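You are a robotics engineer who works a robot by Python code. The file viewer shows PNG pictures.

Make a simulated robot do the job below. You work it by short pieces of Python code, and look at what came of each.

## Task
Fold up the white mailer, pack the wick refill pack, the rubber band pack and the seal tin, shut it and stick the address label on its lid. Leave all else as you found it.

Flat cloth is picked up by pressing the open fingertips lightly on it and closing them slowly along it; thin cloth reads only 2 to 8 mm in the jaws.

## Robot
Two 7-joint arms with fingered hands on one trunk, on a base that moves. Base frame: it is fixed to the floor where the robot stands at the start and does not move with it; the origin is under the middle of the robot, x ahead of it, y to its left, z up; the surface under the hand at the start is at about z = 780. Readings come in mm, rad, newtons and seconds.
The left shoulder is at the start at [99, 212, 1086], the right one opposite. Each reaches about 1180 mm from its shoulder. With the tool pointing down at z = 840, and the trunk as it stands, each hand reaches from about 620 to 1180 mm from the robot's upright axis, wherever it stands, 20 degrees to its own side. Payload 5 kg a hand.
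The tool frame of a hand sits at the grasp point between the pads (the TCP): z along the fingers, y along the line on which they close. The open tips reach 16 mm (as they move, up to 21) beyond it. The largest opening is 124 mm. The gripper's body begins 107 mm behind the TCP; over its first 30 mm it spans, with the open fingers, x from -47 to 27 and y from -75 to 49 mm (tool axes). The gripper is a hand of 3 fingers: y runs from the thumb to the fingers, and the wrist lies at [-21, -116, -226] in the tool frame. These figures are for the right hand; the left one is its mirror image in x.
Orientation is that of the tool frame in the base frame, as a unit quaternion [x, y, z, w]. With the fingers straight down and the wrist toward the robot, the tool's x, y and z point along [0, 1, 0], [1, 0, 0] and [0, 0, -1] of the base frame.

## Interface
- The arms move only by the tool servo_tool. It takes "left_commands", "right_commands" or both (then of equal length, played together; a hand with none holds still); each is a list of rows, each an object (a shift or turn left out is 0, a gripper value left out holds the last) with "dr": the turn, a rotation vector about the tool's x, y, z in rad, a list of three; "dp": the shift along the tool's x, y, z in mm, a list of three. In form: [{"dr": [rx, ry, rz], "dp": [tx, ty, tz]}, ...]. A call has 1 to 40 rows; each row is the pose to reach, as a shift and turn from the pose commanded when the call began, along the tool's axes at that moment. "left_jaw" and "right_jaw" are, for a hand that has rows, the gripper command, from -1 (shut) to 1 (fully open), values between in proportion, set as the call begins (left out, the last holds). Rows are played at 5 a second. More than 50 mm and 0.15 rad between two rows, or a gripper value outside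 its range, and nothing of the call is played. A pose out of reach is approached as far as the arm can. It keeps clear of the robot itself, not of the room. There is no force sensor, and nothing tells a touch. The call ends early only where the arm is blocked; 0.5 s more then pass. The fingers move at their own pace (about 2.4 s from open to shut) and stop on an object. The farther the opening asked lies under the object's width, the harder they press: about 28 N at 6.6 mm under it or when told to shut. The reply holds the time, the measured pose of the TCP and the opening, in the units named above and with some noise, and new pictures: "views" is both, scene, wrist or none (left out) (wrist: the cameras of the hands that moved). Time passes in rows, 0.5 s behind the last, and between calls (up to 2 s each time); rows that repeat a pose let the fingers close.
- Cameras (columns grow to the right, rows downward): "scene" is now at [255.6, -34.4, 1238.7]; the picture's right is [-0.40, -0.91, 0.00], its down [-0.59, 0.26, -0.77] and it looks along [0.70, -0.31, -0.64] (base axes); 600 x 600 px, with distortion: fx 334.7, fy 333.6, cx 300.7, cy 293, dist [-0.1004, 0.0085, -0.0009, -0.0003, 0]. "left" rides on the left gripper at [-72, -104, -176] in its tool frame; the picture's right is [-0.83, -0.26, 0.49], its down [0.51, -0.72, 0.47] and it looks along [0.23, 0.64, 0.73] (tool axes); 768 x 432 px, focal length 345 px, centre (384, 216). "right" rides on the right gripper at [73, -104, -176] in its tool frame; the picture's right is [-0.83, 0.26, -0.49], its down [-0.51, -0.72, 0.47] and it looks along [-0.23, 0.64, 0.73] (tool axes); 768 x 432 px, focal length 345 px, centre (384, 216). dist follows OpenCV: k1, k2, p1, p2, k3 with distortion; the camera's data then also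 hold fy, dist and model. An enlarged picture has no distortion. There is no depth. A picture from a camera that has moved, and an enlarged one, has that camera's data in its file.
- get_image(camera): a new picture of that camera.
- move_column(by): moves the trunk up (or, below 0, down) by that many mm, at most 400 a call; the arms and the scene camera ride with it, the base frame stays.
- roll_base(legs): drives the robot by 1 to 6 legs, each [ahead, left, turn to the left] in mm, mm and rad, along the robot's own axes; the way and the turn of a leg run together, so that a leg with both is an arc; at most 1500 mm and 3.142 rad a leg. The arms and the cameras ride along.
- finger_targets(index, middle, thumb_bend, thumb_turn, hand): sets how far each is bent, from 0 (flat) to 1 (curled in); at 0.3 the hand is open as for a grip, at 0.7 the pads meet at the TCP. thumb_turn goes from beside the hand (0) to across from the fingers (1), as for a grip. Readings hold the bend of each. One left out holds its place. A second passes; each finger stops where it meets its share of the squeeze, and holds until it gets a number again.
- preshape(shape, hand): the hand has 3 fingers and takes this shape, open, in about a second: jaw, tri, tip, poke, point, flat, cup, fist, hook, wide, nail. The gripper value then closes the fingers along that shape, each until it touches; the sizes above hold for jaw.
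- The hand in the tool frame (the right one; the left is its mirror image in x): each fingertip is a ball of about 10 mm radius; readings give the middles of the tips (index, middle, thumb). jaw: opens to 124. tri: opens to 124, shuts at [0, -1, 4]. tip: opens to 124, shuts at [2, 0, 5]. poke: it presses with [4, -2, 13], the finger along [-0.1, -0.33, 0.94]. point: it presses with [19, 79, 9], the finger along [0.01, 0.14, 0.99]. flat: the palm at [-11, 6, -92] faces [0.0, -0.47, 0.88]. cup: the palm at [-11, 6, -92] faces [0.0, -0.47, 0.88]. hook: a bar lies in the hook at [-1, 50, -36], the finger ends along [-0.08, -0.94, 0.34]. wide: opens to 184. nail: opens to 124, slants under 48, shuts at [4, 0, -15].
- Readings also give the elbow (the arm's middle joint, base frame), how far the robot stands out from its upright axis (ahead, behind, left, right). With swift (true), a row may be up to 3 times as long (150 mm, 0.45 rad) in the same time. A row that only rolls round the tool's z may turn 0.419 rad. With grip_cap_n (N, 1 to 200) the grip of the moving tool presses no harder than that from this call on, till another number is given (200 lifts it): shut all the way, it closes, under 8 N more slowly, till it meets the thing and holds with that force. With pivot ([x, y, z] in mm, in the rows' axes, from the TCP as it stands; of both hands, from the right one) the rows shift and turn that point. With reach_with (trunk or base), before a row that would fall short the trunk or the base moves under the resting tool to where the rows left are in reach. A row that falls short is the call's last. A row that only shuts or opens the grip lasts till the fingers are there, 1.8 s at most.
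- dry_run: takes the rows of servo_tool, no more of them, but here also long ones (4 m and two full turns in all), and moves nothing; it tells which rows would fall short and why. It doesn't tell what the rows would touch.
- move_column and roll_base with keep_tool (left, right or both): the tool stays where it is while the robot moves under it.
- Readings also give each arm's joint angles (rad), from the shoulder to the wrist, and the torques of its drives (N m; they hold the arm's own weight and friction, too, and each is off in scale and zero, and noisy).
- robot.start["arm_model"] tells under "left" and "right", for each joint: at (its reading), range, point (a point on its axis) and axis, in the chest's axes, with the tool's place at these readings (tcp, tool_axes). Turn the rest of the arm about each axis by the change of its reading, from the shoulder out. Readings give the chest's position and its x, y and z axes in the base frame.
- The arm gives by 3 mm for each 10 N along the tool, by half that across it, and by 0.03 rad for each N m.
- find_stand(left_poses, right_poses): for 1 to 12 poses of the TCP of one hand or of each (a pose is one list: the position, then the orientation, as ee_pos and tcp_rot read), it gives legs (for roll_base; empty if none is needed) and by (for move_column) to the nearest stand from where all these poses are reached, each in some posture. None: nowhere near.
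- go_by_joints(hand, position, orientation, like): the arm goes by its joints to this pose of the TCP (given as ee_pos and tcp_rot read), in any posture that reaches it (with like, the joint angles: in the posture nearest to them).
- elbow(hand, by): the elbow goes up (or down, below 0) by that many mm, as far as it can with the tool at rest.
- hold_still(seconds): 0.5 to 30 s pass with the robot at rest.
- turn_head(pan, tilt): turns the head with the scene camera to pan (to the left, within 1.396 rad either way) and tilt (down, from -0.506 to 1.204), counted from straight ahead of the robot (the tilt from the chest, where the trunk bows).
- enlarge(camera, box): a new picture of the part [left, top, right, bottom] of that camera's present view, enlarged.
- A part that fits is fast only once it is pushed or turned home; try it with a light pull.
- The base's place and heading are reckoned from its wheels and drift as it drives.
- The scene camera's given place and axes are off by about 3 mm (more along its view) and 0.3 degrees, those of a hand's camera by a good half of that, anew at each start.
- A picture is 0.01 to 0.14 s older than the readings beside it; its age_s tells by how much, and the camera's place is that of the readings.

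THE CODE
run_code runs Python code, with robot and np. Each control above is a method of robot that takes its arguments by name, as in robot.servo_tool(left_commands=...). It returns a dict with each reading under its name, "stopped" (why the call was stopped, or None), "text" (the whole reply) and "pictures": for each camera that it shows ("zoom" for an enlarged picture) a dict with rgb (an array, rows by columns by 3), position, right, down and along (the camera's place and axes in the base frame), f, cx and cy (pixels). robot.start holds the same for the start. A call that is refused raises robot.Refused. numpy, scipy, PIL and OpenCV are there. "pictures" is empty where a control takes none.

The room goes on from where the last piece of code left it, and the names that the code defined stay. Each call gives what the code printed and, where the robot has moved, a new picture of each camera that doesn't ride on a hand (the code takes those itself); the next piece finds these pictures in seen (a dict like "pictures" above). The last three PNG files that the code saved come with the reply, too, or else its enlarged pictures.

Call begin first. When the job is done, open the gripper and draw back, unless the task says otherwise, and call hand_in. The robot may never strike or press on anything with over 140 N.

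Request:
begin()

```text
The code runs in /workdir/runs/start0.
t: 0.0
left_ee_pos: [710.2, 109.3, 1038.2]
left_tcp_rot: [0.707, 0.707, 0.001, 0.0]
left_gripper_width: 123.9
left_shape: jaw
left_bend: [0.3, 0.3, 0.3, 0.97]
left_fingertips: [[-9.6, 71.0, 3.6], [15.7, 71.9, 4.6], [-0.1, -71.7, 1.6]]
left_joint angles: [1.878, 0.59, -0.737, 2.07, 0.918, -2.011, 0.99]
left_joint torques: [37.3, 5.49, 14.32, 3.19, -0.71, 1.32, -0.17]
left_elbow: [497.0, 455.3, 979.1]
right_ee_pos: [610.7, -557.2, 1050.1]
right_tcp_rot: [0.707, 0.707, 0.0, 0.0]
right_gripper_width: 123.6
right_shape: jaw
right_bend: [0.3, 0.3, 0.3, 0.97]
right_fingertips: [[9.5, 70.8, 4.4], [-16.5, 72.5, 4.8], [-0.3, -71.9, 2.5]]
right_joint angles: [0.552, 1.471, 0.593, 1.963, 1.449, -1.475, 0.337]
right_joint torques: [15.5, 31.23, 15.58, 4.68, -0.34, 1.05, 0.06]
right_elbow: [126.0, -691.8, 1057.7]
trunk travel left (down, up): [-275.0, 288.0]
robot x, y, heading: [1.2, 1.5, -0.003]
stands out: [806.0, 297.0, 550.0, 767.0]
chest position: [83.1, -0.3, 1098.2]
chest axes: [[0.8074, 0.0, -0.59], [0.0, 1.0, 0.0], [0.59, 0.0, 0.8074]]
head pan, tilt: [-0.417, 0.696]
at 0 s; pictures: scene
```

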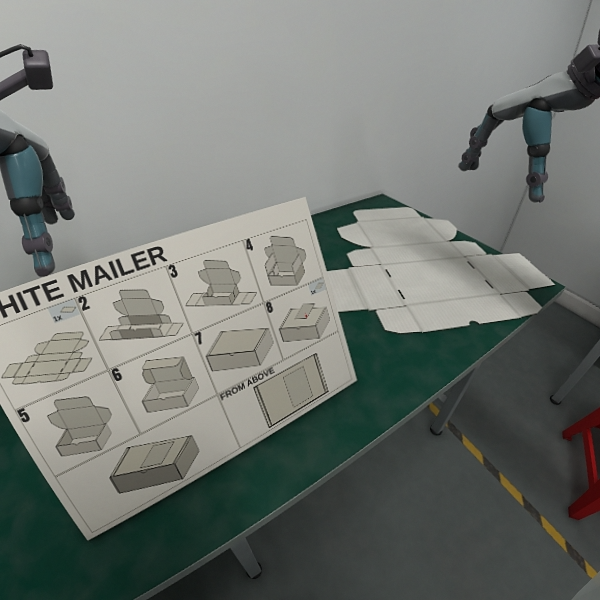

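```python
import numpy as np
from PIL import Image
print(robot.start.keys())
print(robot.start['arm_model'])
r=robot.enlarge(camera='scene',box=[0,190,360,550])
Image.fromarray(r['pictures']['zoom']['rgb']).save('a.png')
print(r['text'], r['pictures']['zoom']['rgb'].shape)
r=robot.enlarge(camera='scene',box=[310,150,590,430])
Image.fromarray(r['pictures']['zoom']['rgb']).save('b.png')
print(r['pictures']['zoom'].keys())
```

```text
dict_keys(['stopped', 'text', 't', 'left_ee_pos', 'left_tcp_rot', 'left_gripper_width', 'left_shape', 'left_bend', 'left_fingertips', 'left_joint angles', 'left_joint torques', 'left_elbow', 'right_ee_pos', 'right_tcp_rot', 'right_gripper_width', 'right_shape', 'right_bend', 'right_fingertips', 'right_joint angles', 'right_joint torques', 'right_elbow', 'trunk travel left (down, up)', 'robot x, y, heading', 'stands out', 'chest position', 'chest axes', 'head pan, tilt', 'pictures', 'arm_model'])
{'left': {'at': [1.87763, 0.58922, -0.73723, 2.06996, 0.91874, -2.0101, 0.98995], 'range': [[-1.15192, 2.96706], [-0.40143, 2.56563], [-2.56563, 2.56563], [0.03491, 2.51327], [-2.86234, 2.86234], [-2.00713, 2.00713], [-3.00197, 3.00197]], 'point': [[20.0, 127.9, 0.0], [20.0, 211.7, 0.0], [133.7, 291.5, 36.0], [403.9, 457.5, 149.5], [394.0, 358.5, 256.1], [315.0, 131.3, 435.8], [367.6, 131.3, 419.9]], 'axis': [[0.0, -1.0, 0.0], [-0.3021, 0.0, 0.9533], [-0.7925, -0.5557, -0.2511], [0.5953, -0.6155, -0.5165], [0.2631, 0.7567, -0.5985], [-0.2422, -0.5487, -0.8002], [-0.9571, -0.0001, 0.2897]], 'slides': [False, False, False, False, False, False, False], 'tcp': [541.5, 110.0, 322.1], 'tool_axes': [[-0.0001, 1.0, 0.0], [0.8074, 0.0, 0.59], [0.59, 0.0001, -0.8074]]}, 'right': {'at': [0.55117, 1.47061, 0.59359, 1.96332, 1.44915, -1.4755, 0.33667], 'range': [[-1.15192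, 2.96706], [-0.40143, 2.56563], [-2.56563, 2.56563], [0.03491, 2.51327], [-2.86234, 2.86234], [-2.00713, 2.00713], [-3.00197, 3.00197]], 'point': [[20.0, -128.0, 0.0], [20.0, -211.7, 0.0], [27.5, -354.5, -12.2], [59.9, -689.7, -8.2], [118.7, -677.1, 124.7], [227.8, -578.3, 386.5], [280.4, -578.3, 370.5]], 'axis': [[0.0, -1.0, 0.0], [-0.8519, 0.0, -0.5237], [0.0524, -0.995, -0.0852], [-0.9084, -0.0829, 0.4097], [0.3632, 0.3288, 0.8718], [0.0952, -0.9439, 0.3164], [0.9572, -0.0004, -0.2894]], 'slides': [False, False, False, False, False, False, False], 'tcp': [454.3, -557.1, 272.8], 'tool_axes': [[0.0004, 1.0, -0.0001], [0.8072, -0.0002, 0.5903], [0.5903, -0.0003, -0.8072]]}}
1.41 times; it has an f, cx and cy of its own (600, 600, 3)
dict_keys(['position', 'right', 'down', 'along', 'f', 'cx', 'cy', 'age_s', 'rgb'])
at 0 s; pictures: a.png, b.png
```

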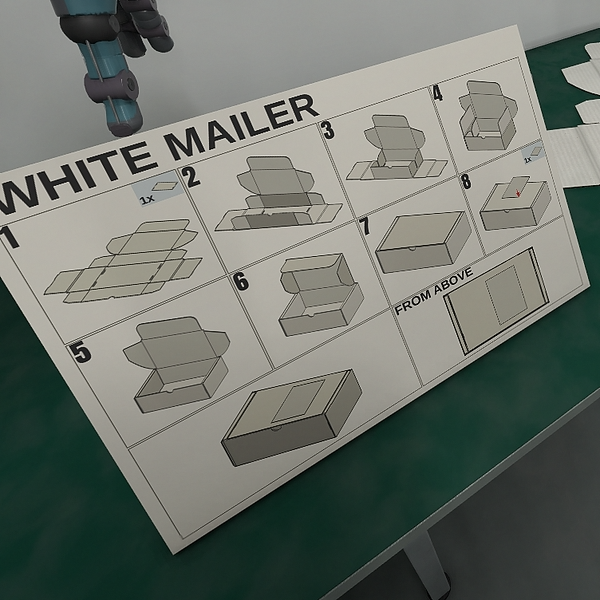

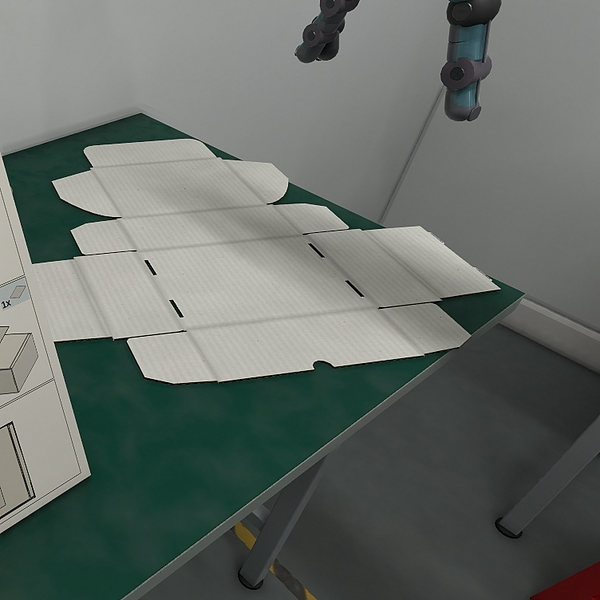

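```python
def zoom(cam,box,name):
    r=robot.enlarge(camera=cam,box=box)
    p=r['pictures']['zoom']
    Image.fromarray(p['rgb']).save(name)
    return p
z1=zoom('scene',[0,270,190,460],'a.png')
z2=zoom('scene',[165,215,345,395],'b.png')
z3=zoom('scene',[90,330,350,520],'c.png')
```

```text
at 0 s; pictures: a.png, b.png, c.png
```

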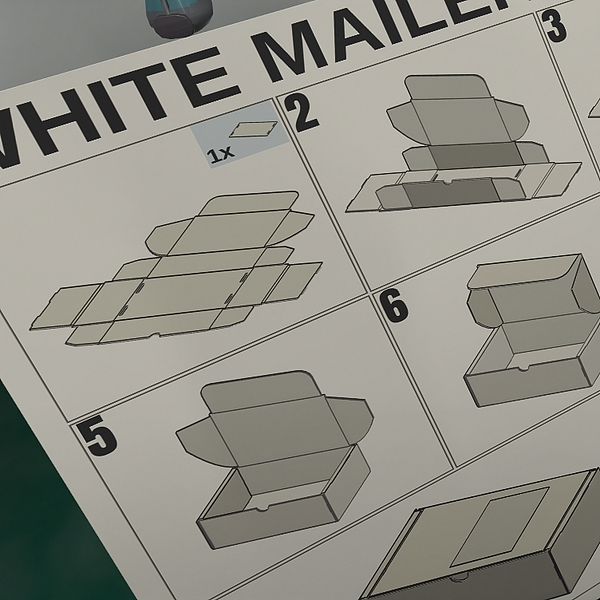

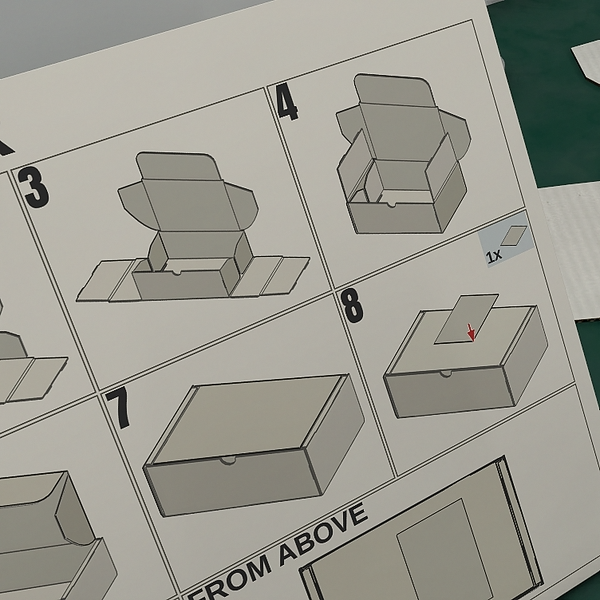

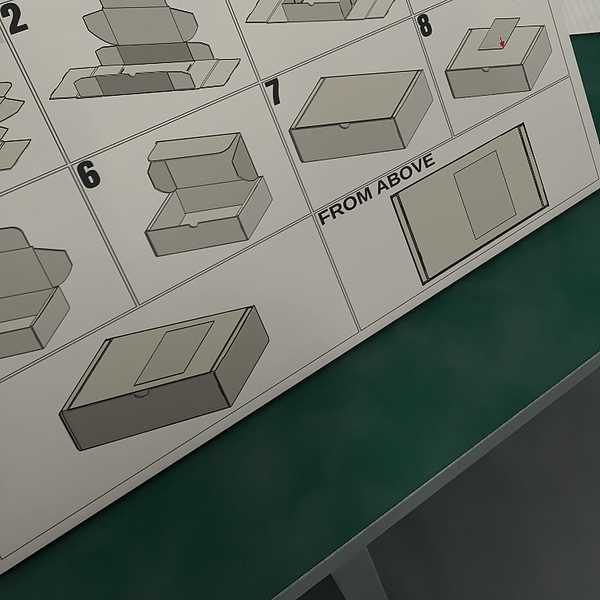

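```python
ims=[]
for i,(p,t) in enumerate([(0.3,0.7),(1.0,0.6),(-1.1,0.6)]):
    r=robot.turn_head(pan=p,tilt=t)
    Image.fromarray(r['pictures']['scene']['rgb']).save('abc'[i]+'.png')
    pc=r['pictures']['scene']
    print({k:v for k,v in pc.items() if k!='rgb'})
r=robot.turn_head(pan=0,tilt=0.5)
print(r['text'])
```

```text
{'position': array([ 259. ,   25.2, 1238.5]), 'right': array([ 0.2962, -0.9551,  0.    ]), 'down': array([-0.615 , -0.1907, -0.7651]), 'along': array([ 0.7308,  0.2266, -0.6439]), 'f': 334.7, 'cx': 300.7, 'cy': 293.0, 'fy': 333.6, 'dist': array([-0.1004,  0.0085, -0.0009, -0.0003,  0.    ]), 'model': 'radial', 'age_s': 0.044}
{'position': array([ 225.7,   74.4, 1247.1]), 'right': array([ 0.8408, -0.5414,  0.    ]), 'down': array([-0.3056, -0.4746, -0.8255]), 'along': array([ 0.4469,  0.694 , -0.5645]), 'f': 334.7, 'cx': 300.7, 'cy': 293.0, 'fy': 333.6, 'dist': array([-0.1004,  0.0085, -0.0009, -0.0003,  0.    ]), 'model': 'radial', 'age_s': 0.044}
{'position': array([ 218.1,  -78.6, 1247.2]), 'right': array([-0.8899, -0.4562,  0.    ]), 'down': array([-0.2573,  0.5019, -0.8257]), 'along': array([ 0.3767, -0.7348, -0.5641]), 'f': 334.7, 'cx': 300.7, 'cy': 293.0, 'fy': 333.6, 'dist': array([-0.1004,  0.0085, -0.0009, -0.0003,  0.    ]), 'model': 'radial', 'age_s': 0.039}
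t: 7.1
left_ee_pos: [710.2, 109.3, 1038.2]
left_tcp_rot: [0.707, 0.707, 0.001, 0.0]
left_gripper_width: 123.9
left_shape: jaw
left_bend: [0.3, 0.3, 0.3, 0.97]
left_fingertips: [[-9.6, 71.0, 3.6], [15.7, 71.9, 4.6], [-0.1, -71.7, 1.6]]
left_joint angles: [1.878, 0.59, -0.737, 2.07, 0.918, -2.011, 0.99]
left_joint torques: [37.73, 5.84, 14.33, 2.73, -0.73, 1.31, -0.17]
left_elbow: [498.9, 456.3, 979.7]
right_ee_pos: [610.7, -557.2, 1050.1]
right_tcp_rot: [0.707, 0.707, 0.0, 0.0]
right_gripper_width: 123.7
right_shape: jaw
right_bend: [0.3, 0.3, 0.3, 0.97]
right_fingertips: [[9.5, 70.8, 4.4], [-16.5, 72.5, 4.8], [-0.3, -71.9, 2.5]]
right_joint angles: [0.552, 1.471, 0.593, 1.963, 1.449, -1.475, 0.337]
right_joint torques: [14.69, 31.04, 14.98, 4.97, -0.28, 1.15, 0.01]
right_elbow: [126.0, -691.8, 1057.7]
trunk travel left (down, up): [-275.0, 288.0]
robot x, y, heading: [1.2, 1.5, -0.003]
stands out: [806.0, 297.0, 550.0, 767.0]
chest position: [83.1, -0.3, 1098.2]
chest axes: [[0.8074, 0.0, -0.59], [0.0, 1.0, 0.0], [0.59, 0.0, 0.8074]]
head pan, tilt: [0.0, 0.497]
at 7 s; pictures: scene, a.png, b.png, c.png
```

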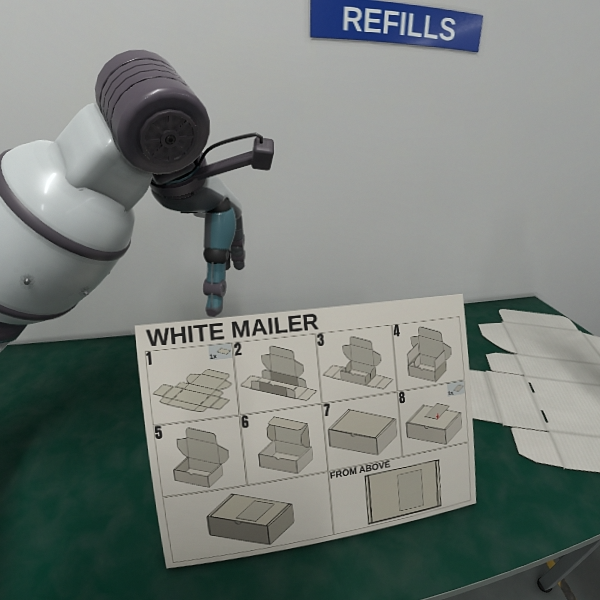

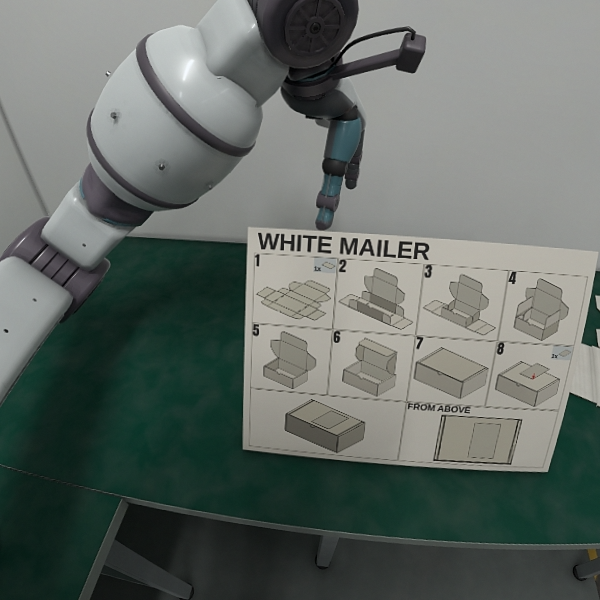

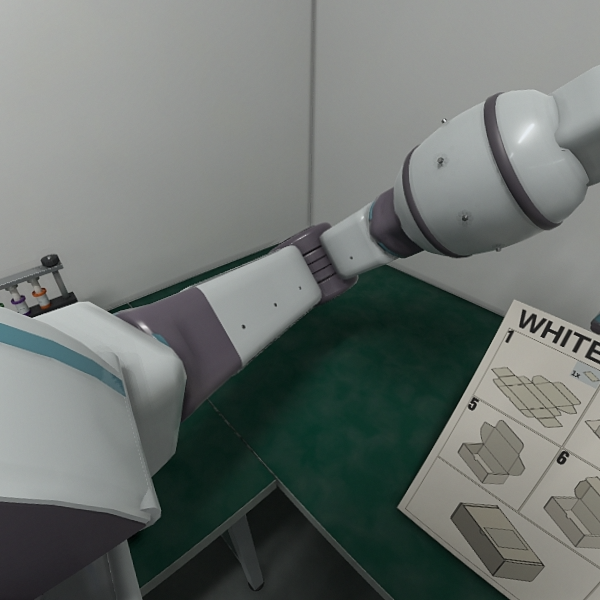

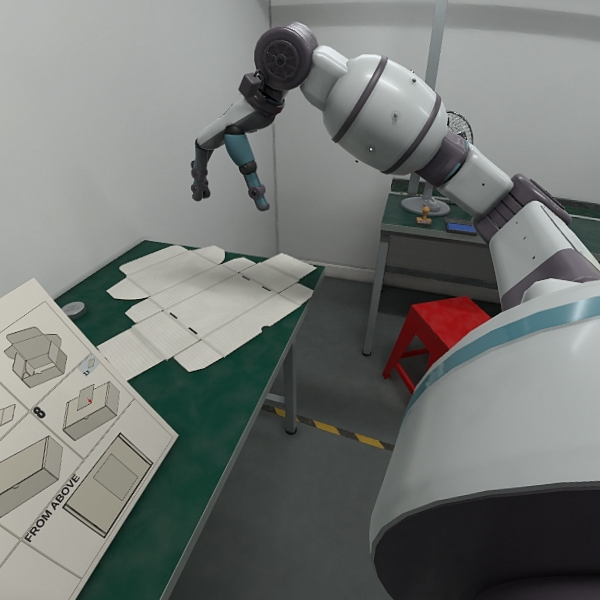

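```python
def img(cam,name=None):
    r=robot.get_image(camera=cam)
    p=r['pictures'][cam]
    if name: Image.fromarray(p['rgb']).save(name)
    return p
pl=img('left','a.png'); pr=img('right','b.png')
print({k:v for k,v in pl.items() if k!='rgb'})
print({k:v for k,v in pr.items() if k!='rgb'})
```

```text
{'position': array([ 606.2,   37. , 1215.7]), 'right': array([-0.2619, -0.8299, -0.4927]), 'down': array([-0.7216,  0.5073, -0.471 ]), 'along': array([ 0.6408,  0.2322, -0.7318]), 'f': 345.1, 'cx': 384.0, 'cy': 216.0, 'age_s': 0.034}
{'position': array([ 507.3, -484.1, 1228.1]), 'right': array([ 0.2631, -0.8294,  0.4928]), 'down': array([-0.721 , -0.5084, -0.4708]), 'along': array([ 0.641 , -0.2315, -0.7317]), 'f': 345.1, 'cx': 384.0, 'cy': 216.0, 'age_s': 0.021}
at 7 s; pictures: a.png, b.png
```

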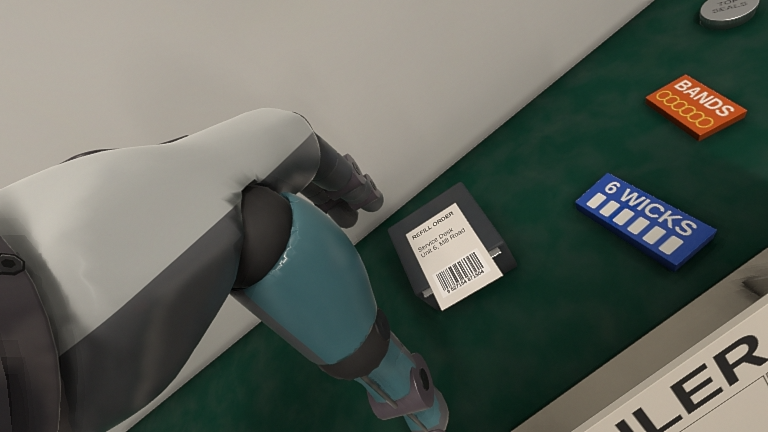

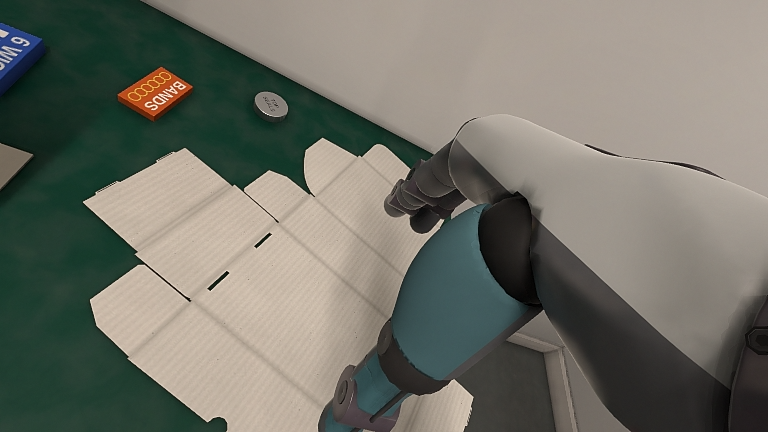

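```python
z=zoom('left',[370,160,560,330],'a.png')
z=zoom('left',[560,0,768,290],'b.png')
r=robot.move_column(by=200)
print(r['text'])
r=robot.turn_head(pan=-0.45,tilt=0.75)
```

```text
t: 10.1
left_ee_pos: [711.8, 110.1, 1237.6]
left_tcp_rot: [0.707, 0.707, -0.002, -0.002]
left_gripper_width: 123.9
left_shape: jaw
left_bend: [0.3, 0.3, 0.3, 0.97]
left_fingertips: [[-9.6, 71.0, 3.6], [15.7, 71.9, 4.6], [-0.1, -71.7, 1.6]]
left_joint angles: [1.618, 0.522, -0.682, 1.969, 0.829, -2.011, 0.88]
left_joint torques: [39.59, 5.86, 14.2, 4.64, -0.51, 1.26, -0.13]
left_elbow: [468.9, 432.8, 1163.1]
right_ee_pos: [612.1, -557.0, 1247.2]
right_tcp_rot: [0.707, 0.707, -0.001, 0.0]
right_gripper_width: 123.7
right_shape: jaw
right_bend: [0.3, 0.3, 0.3, 0.97]
right_fingertips: [[9.5, 70.8, 4.4], [-16.5, 72.5, 4.8], [-0.3, -71.9, 2.5]]
right_joint angles: [0.55, 1.662, 0.197, 1.887, 1.55, -1.258, 0.349]
right_joint torques: [15.56, 28.83, 16.67, 3.45, -0.18, 1.17, 0.14]
right_elbow: [89.5, -687.8, 1340.1]
trunk travel left (down, up): [-475.0, 88.0]
robot x, y, heading: [1.3, 1.5, -0.003]
stands out: [807.0, 260.0, 522.0, 766.0]
chest position: [43.8, 0.5, 1292.0]
chest axes: [[0.9198, 0.0003, -0.3925], [-0.0001, 1.0, 0.0004], [0.3925, -0.0004, 0.9198]]
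head pan, tilt: [0.0, 0.497]
at 11 s; pictures: scene, a.png, b.png
```

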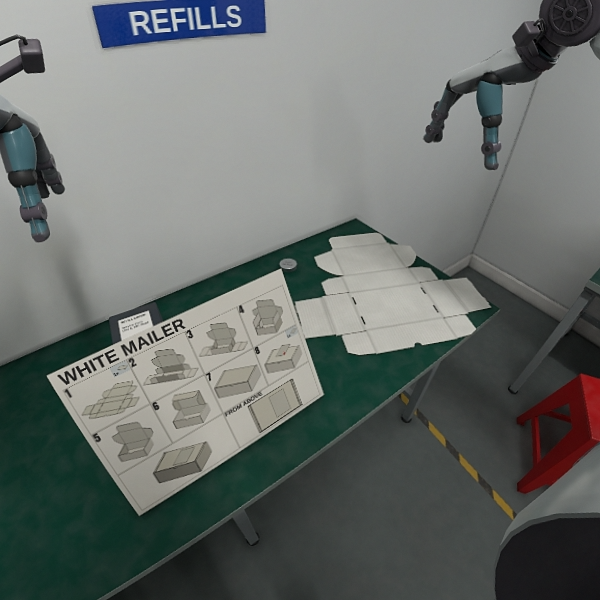

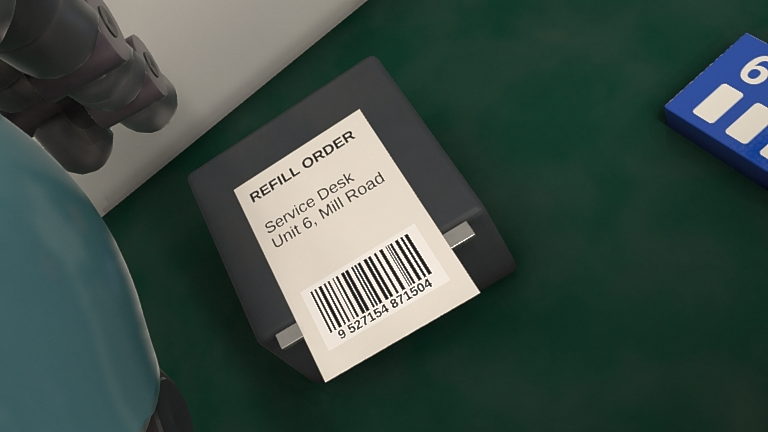

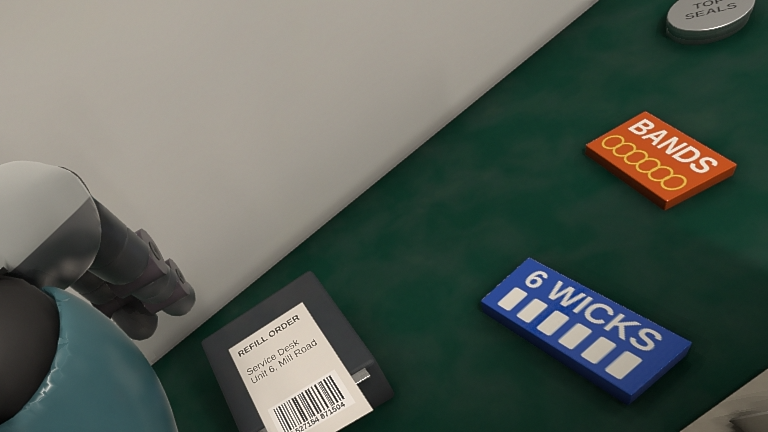

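```python
import cv2
from scipy.spatial.transform import Rotation as Rot
from PIL import ImageDraw
def proj(p,P):
    P=np.asarray(P,float); d=P-p['position']
    x=d@p['right']; y=d@p['down']; z=d@p['along']
    x=x/z; y=y/z
    if 'dist' in p:
        k1,k2,p1,p2,k3=p['dist']; r2=x*x+y*y
        s=1+k1*r2+k2*r2**2+k3*r2**3
        x,y=x*s+2*p1*x*y+p2*(r2+2*x*x), y*s+p1*(r2+2*y*y)+2*p2*x*y
    u=p['f']*x+p['cx']; v=p.get('fy',p['f'])*y+p['cy']
    u=np.where(z>0,u,-1e4)
    return np.stack([u,v],-1)
def ray(p,u,v):
    x=(u-p['cx'])/p['f']; y=(v-p['cy'])/p.get('fy',p['f'])
    if 'dist' in p:
        x,y=cv2.undistortPointsIter(np.array([[[x,y]]],float),np.eye(3),np.array(p['dist']),None,None,(3,50,1e-9))[0,0] if hasattr(cv2,'undistortPointsIter') else cv2.undistortPoints(np.array([[[x,y]]],float),np.eye(3),np.array(p['dist']))[0,0]
    d=p['along']+x*p['right']+y*p['down']
    return d/np.linalg.norm(d)
def bp(p,u,v,z=780):
    d=ray(p,u,v); t=(z-p['position'][2])/d[2]
    return p['position']+t*d
def tri(obs):
    A=np.zeros((3,3));b=np.zeros(3)
    for p,u,v in obs:
        d=ray(p,u,v);M=np.eye(3)-np.outer(d,d);A+=M;b+=M@p['position']
    X=np.linalg.solve(A,b)
    res=[np.linalg.norm(np.cross(X-p['position'],ray(p,u,v))) for p,u,v in obs]
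    return X,np.round(res,1)
def ortho(p,x0,x1,y0,y1,z=780,s=1.0,name=None,grid=50):
    # picture: up = +x, left = +y
    xs=x1-np.arange(int((x1-x0)*s))/s; ys=y1-np.arange(int((y1-y0)*s))/s
    X,Y=np.meshgrid(xs,ys,indexing='ij')
    uv=proj(p,np.stack([X,Y,np.full_like(X,z)],-1)).astype(np.float32)
    im=cv2.remap(p['rgb'],uv[...,0],uv[...,1],cv2.INTER_CUBIC)
    im=Image.fromarray(im); dr=ImageDraw.Draw(im,'RGBA')
    if grid:
        for x in np.arange(np.ceil(x0/grid)*grid,x1,grid):
            dr.line([(0,(x1-x)*s),(im.width,(x1-x)*s)],fill=(255,0,0,70)); dr.text((2,(x1-x)*s),str(int(x)),fill=(255,255,0,255))
        for y in np.arange(np.ceil(y0/grid)*grid,y1,grid):
            dr.line([((y1-y)*s,0),((y1-y)*s,im.height)],fill=(255,0,0,70)); dr.text(((y1-y)*s+2,2),str(int(y)),fill=(255,255,0,255))
    if name: im.save(name)
    return im
ps=img('scene'); pl2=img('left','b.png'); pr2=img('right','c.png')
ortho(ps,300,1200,-1100,400,s=0.8,name='a.png',grid=100)
```

```text
at 11 s; pictures: b.png, c.png, a.png
```

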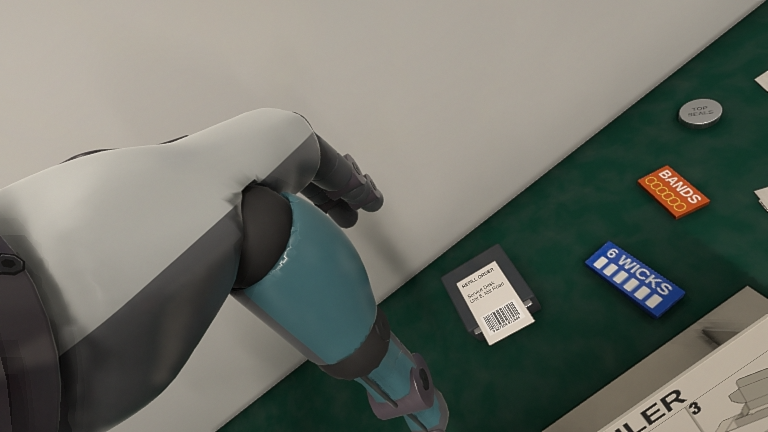

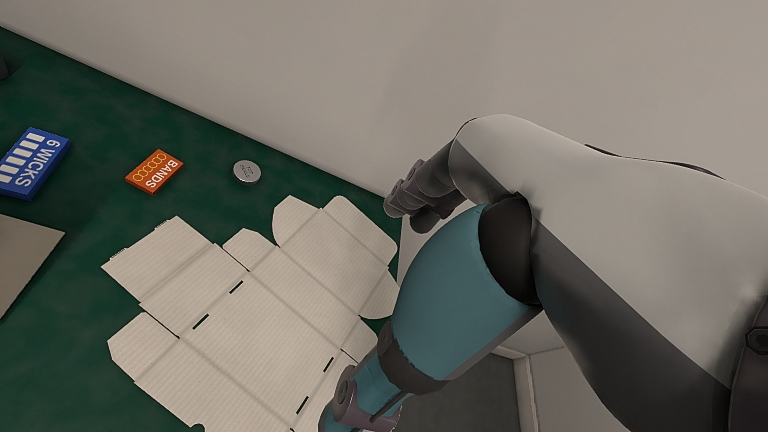

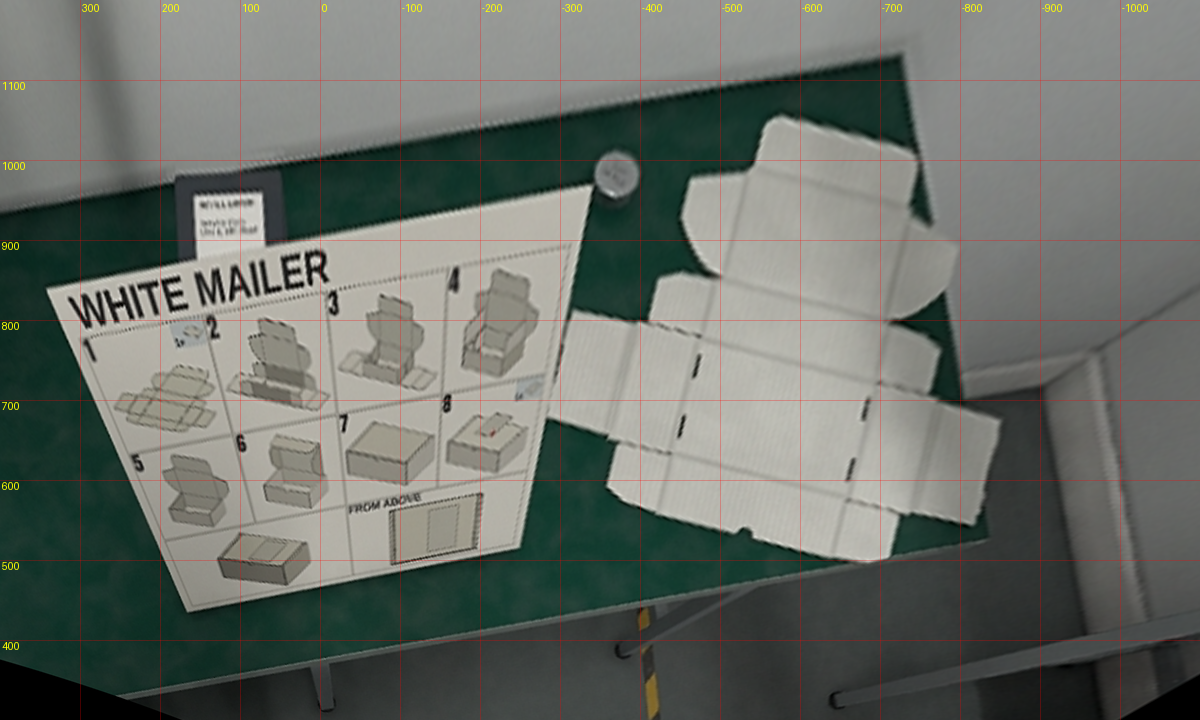

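```python
zs=zoom('scene',[285,200,505,420],'a.png')
zr=zoom('right',[80,170,420,432],'b.png')
r=robot.turn_head(pan=-0.9,tilt=1.1)
pf=r['pictures']['scene']
ortho(pf,-600,1200,-1800,400,z=0,s=0.4,name='c.png',grid=200)
```

```text
at 13 s; pictures: scene, a.png, b.png, c.png
```

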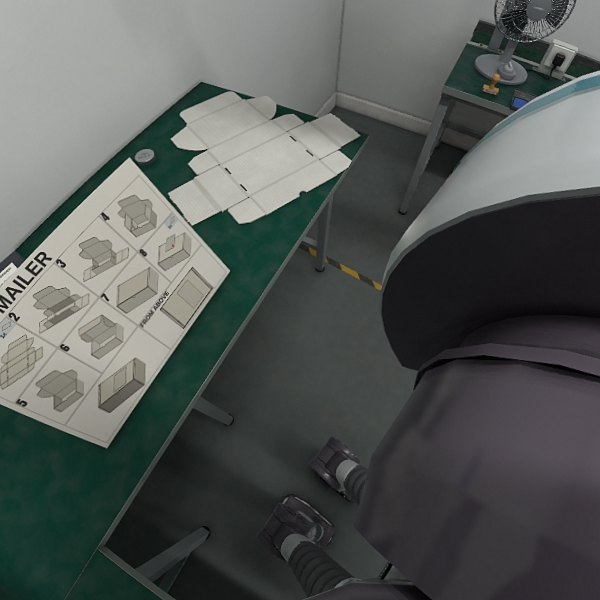

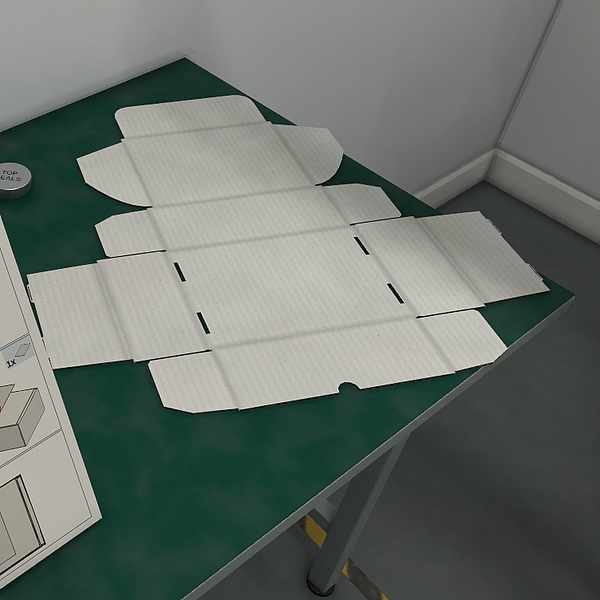

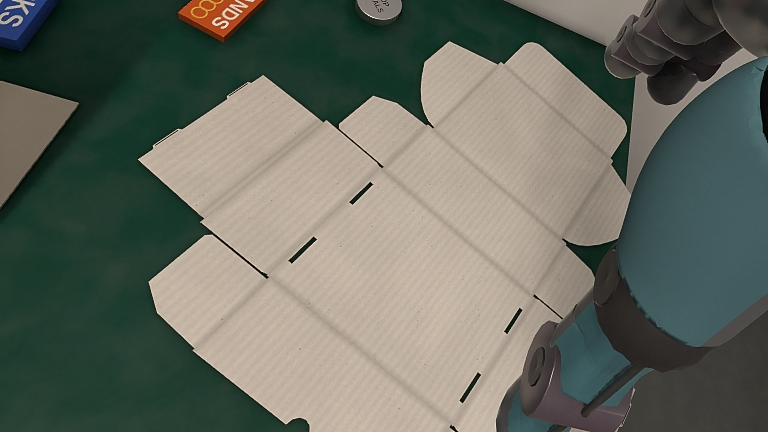

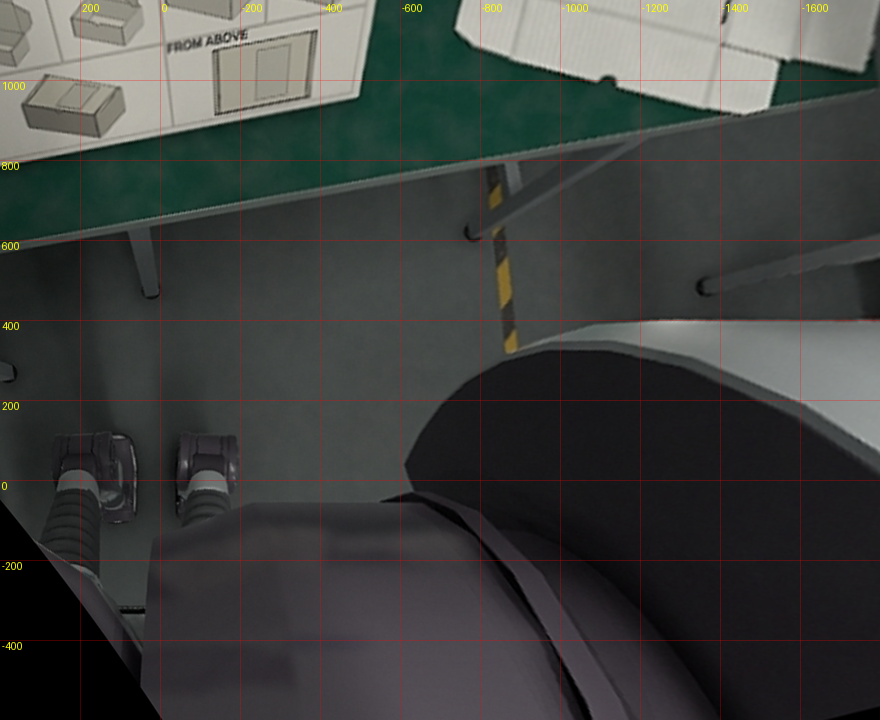

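```python
r=robot.turn_head(pan=-1.39,tilt=0.55)
pf=r['pictures']['scene']
ortho(pf,-1000,1400,-2400,0,z=0,s=0.35,name='c.png',grid=200)
ortho(zs,450,1150,-950,-250,z=780,s=1.3,name='a.png',grid=50)
ortho(zr,450,1150,-950,-250,z=780,s=1.3,name='b.png',grid=50)
```

```text
at 14 s; pictures: scene, c.png, a.png, b.png
```

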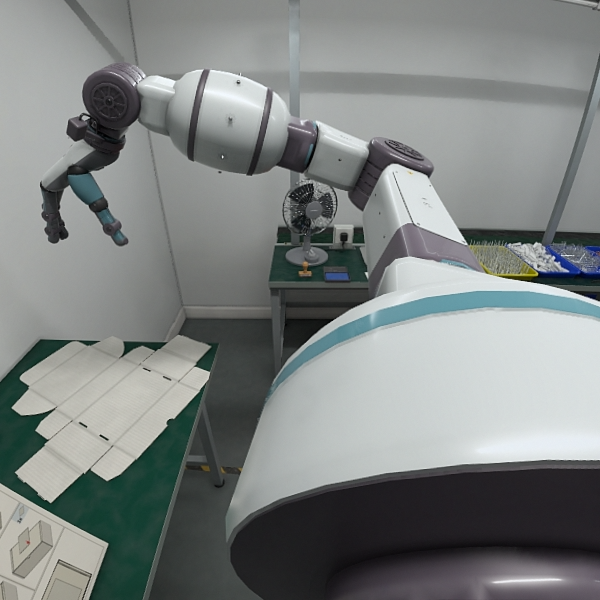

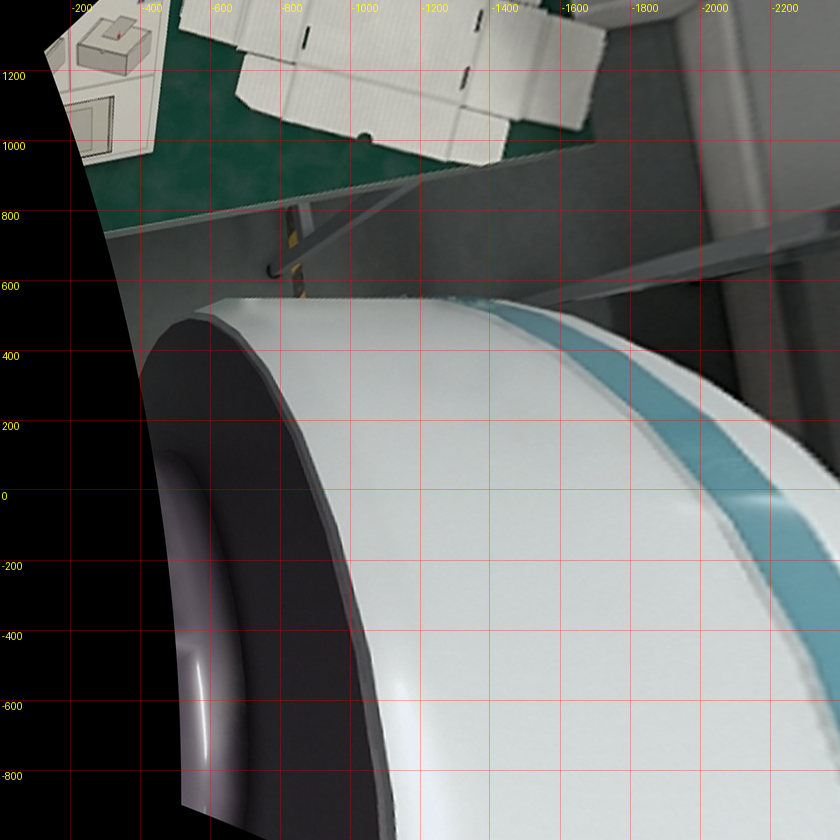

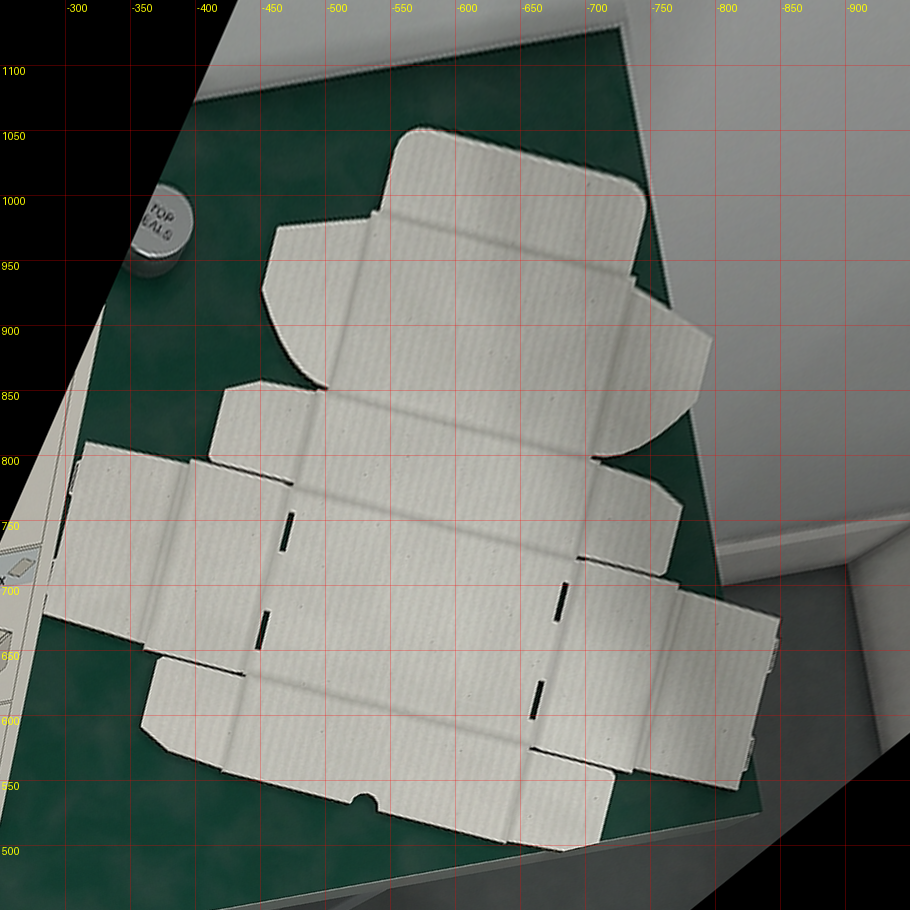

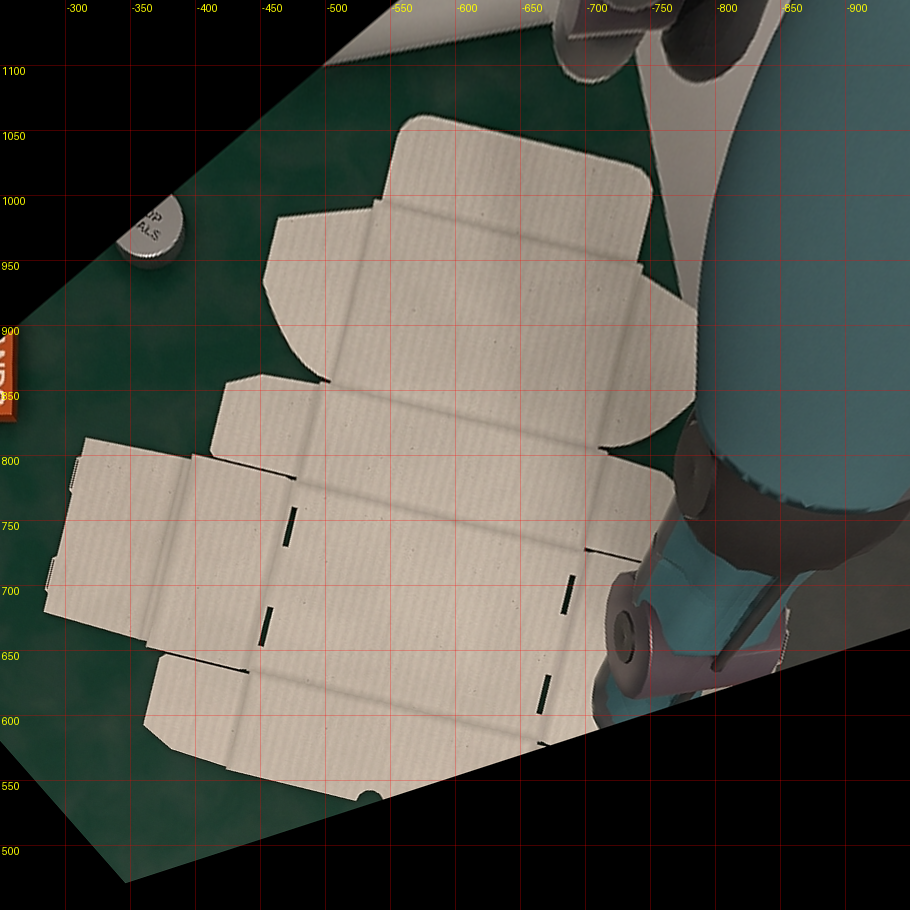

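```python
pc={'position': np.array([ 218.1,  -78.6, 1247.2]), 'right': np.array([-0.8899, -0.4562,  0.    ]), 'down': np.array([-0.2573,  0.5019, -0.8257]), 'along': np.array([ 0.3767, -0.7348, -0.5641]), 'f': 334.7, 'cx': 300.7, 'cy': 293.0, 'fy': 333.6, 'dist': np.array([-0.1004,  0.0085, -0.0009, -0.0003,  0.    ])}
np.set_printoptions(precision=1,suppress=True,linewidth=160)
print(bp(pc,386,378,0),bp(pc,367,354,0))
for z in (400,450):
    print(z,bp(pc,412,305,z),bp(pc,468,296,z),bp(pc,447,348,z))
print(bp(pc,381,224,780))
print(bp(ps,521,490,0),bp(ps,512,391,0))
for z in (400,450):
    print(z,bp(ps,582,375,z),bp(ps,529,410,z))
# triangulate blank corners
pts={'innerL back':((27,274),(263,75)),'innerL front':((50,368),(138,159)),'earFL':((149,360),(207,235)),'earFL2':((163,407),(149,283)),'slotA':((175,263),(371,184)),'slotB':((208,333),(291,262)),'dustL':((77,158),(450,41)),'lidcorner':((123,138),(500,63)),'slotC':((402,303),(462,400)),'baseFL':((211,351),(268,276))}
for k,(a,b) in pts.items(): print(k,tri([(zs,*a),(zr,*b)]))
```

```text
[  346.7 -1238.3     0. ] [  482.  -1355.5     0. ]
400 [  314.9 -1318.9   400. ] [   95.7 -1506.9   400. ] [  139.8 -1107.    400. ]
450 [  309.1 -1245.7   450. ] [  103.  -1422.7   450. ] [  144.4 -1046.3   450. ]
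[  474.3 -1212.    780. ]
[  124.9 -1007.9     0. ] [  476.4 -1351.7     0. ]
400 [  303.4 -1306.6   400. ] [ 313.6 -981.7  400. ]
450 [  298.  -1245.9   450. ] [ 307.7 -936.5  450. ]
innerL back (array([ 812.6, -316.7,  779.3]), array([1., 1.]))
innerL front (array([ 681.4, -282.3,  777.2]), array([0.8, 0.8]))
earFL (array([ 645.2, -374.4,  781.1]), array([0.5, 0.5]))
earFL2 (array([ 593.2, -359.9,  774.6]), array([0.8, 0.8]))
slotA (array([ 760.2, -477.1,  774.3]), array([0.6, 0.6]))
slotB (array([ 654.7, -451.4,  774.8]), array([0.1, 0.1]))
dustL (array([ 982.6, -466.3,  777.1]), array([2.5, 2.5]))
lidcorner (array([ 991.3, -539.5,  780.3]), array([2.4, 2.4]))
slotC (array([ 604. , -668.5,  769.2]), array([0.6, 0.6]))
baseFL (array([ 634.8, -441.2,  772.9]), array([1., 1.]))
at 14 s; pictures: none, as the robot has not moved
```

```python
p0=robot.start['pictures']['scene']
print('TR',tri([(p0,305,197),(ps,281,269)]))
print('BR',tri([(p0,356,379),(ps,324,394)]))
print('BL',tri([(p0,88,540),(ps,138,515)]))
pa={'position': np.array([ 259. ,   25.2, 1238.5]), 'right': np.array([ 0.2962, -0.9551,  0.    ]), 'down': np.array([-0.615 , -0.1907, -0.7651]), 'along': np.array([ 0.7308,  0.2266, -0.6439]), 'f': 334.7, 'cx': 300.7, 'cy': 293.0, 'fy': 333.6, 'dist': np.array([-0.1004,  0.0085, -0.0009, -0.0003,  0.    ])}
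print('TL',tri([(pa,247,227),(ps,47,374)]))
print('plate',bp(pr2,65,232,778),bp(pl2,748,286,778))
print('label corners',[tri([(pl,*a),(pl2,*b)]) for a,b in [((455,203),(494,260)),((406,234),(456,282)),((441,310),(490,345)),((503,275),(536,319))]])
print('wick',[tri([(pl,*a),(pl2,*b)]) for a,b in [((609,173),(609,240)),((574,201),(585,260)),((676,266),(656,314)),((717,230),(686,291))]])
print('band',[tri([(pl,*a),(pl2,*b)]) for a,b in [((685,74),(666,165)),((646,97),(638,181)),((700,135),(678,216)),((748,112),(711,200))]])
print('tin',tri([(pr,271,104),(pr2,247,170),(pl2,700,111)]))
r=robot.hold_still(seconds=0.5)
print({k:v for k,v in r.items() if k not in('text','pictures')})
```

```text
TR (array([ 658.4, -219.3, 1043.9]), array([0., 0.]))
BR (array([ 514.3, -248.1,  784.9]), array([0.9, 0.9]))
BL (array([442.4, 172.8, 763.1]), array([0.3, 0.3]))
TL (array([ 593.6,  198. , 1034.4]), array([1., 1.]))
plate [ 703.8 -210.3  778. ] [ 707.9 -219.4  778. ]
label corners [(array([882.8,  55.6, 848.5]), array([0.5, 0.5])), (array([878.6, 131.8, 850.1]), array([0.8, 0.8])), (array([756. , 123.3, 865. ]), array([0.7, 0.7])), (array([766.5,  47.4, 847.6]), array([1.9, 1.9]))]
wick [(array([ 846.2, -121.9,  790. ]), array([0.5, 0.5])), (array([835.6, -71.4, 787.9]), array([1.1, 1.1])), (array([ 721.9, -107.1,  771.5]), array([1., 1.])), (array([ 731. , -153.8,  788.9]), array([0.1, 0.1]))]
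band [(array([ 915.3, -267.9,  794.1]), array([0.2, 0.2])), (array([ 912.8, -217.8,  796.6]), array([0.4, 0.4])), (array([ 833. , -221.9,  787.7]), array([1.1, 1.1])), (array([ 834.5, -275.6,  780.2]), array([0.1, 0.1]))]
tin (array([ 968.1, -365.3,  799.6]), array([2.9, 0.7, 3.2]))
{'stopped': None, 't': 14.6, 'left_ee_pos': [711.5, 110.4, 1237.7], 'left_tcp_rot': [0.707, 0.707, -0.001, 0.0], 'left_gripper_width': 123.9, 'left_shape': 'jaw', 'left_bend': [0.3, 0.3, 0.3, 0.97], 'left_fingertips': [[-9.6, 71.0, 3.6], [15.7, 71.9, 4.6], [-0.1, -71.7, 1.6]], 'left_joint angles': [1.62, 0.522, -0.682, 1.969, 0.829, -2.011, 0.88], 'left_joint torques': [39.41, 5.24, 13.85, 4.3, -0.57, 1.41, -0.2], 'left_elbow': [471.5, 429.5, 1161.5], 'right_ee_pos': [611.4, -557.9, 1250.8], 'right_tcp_rot': [0.707, 0.707, 0.0, 0.001], 'right_gripper_width': 123.7, 'right_shape': 'jaw', 'right_bend': [0.3, 0.3, 0.3, 0.97], 'right_fingertips': [[9.5, 70.8, 4.4], [-16.5, 72.5, 4.8], [-0.3, -71.9, 2.5]], 'right_joint angles': [0.55, 1.662, 0.199, 1.885, 1.552, -1.258, 0.349], 'right_joint torques': [15.92, 29.77, 17.22, 2.9, -0.23, 0.91, 0.23], 'right_elbow': [87.1, -685.7, 1339.4], 'trunk travel left (down, up)': [-475.0, 88.0], 'robot x, y, heading': [1.2, 1.5, -0.003], 'stands out': [806.0, 260.0, 522.0, 765.0], 'chest position': [41.1, 0.4, 1292.4], 'chest axes': [[0.9202, 0.0, -0.3914], [0.0, 1.0, 0.0], [0.3914, 0.0, 0.9202]], 'head pan, tilt': [-1.391, 0.55]}
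at 15 s; pictures: scene
```

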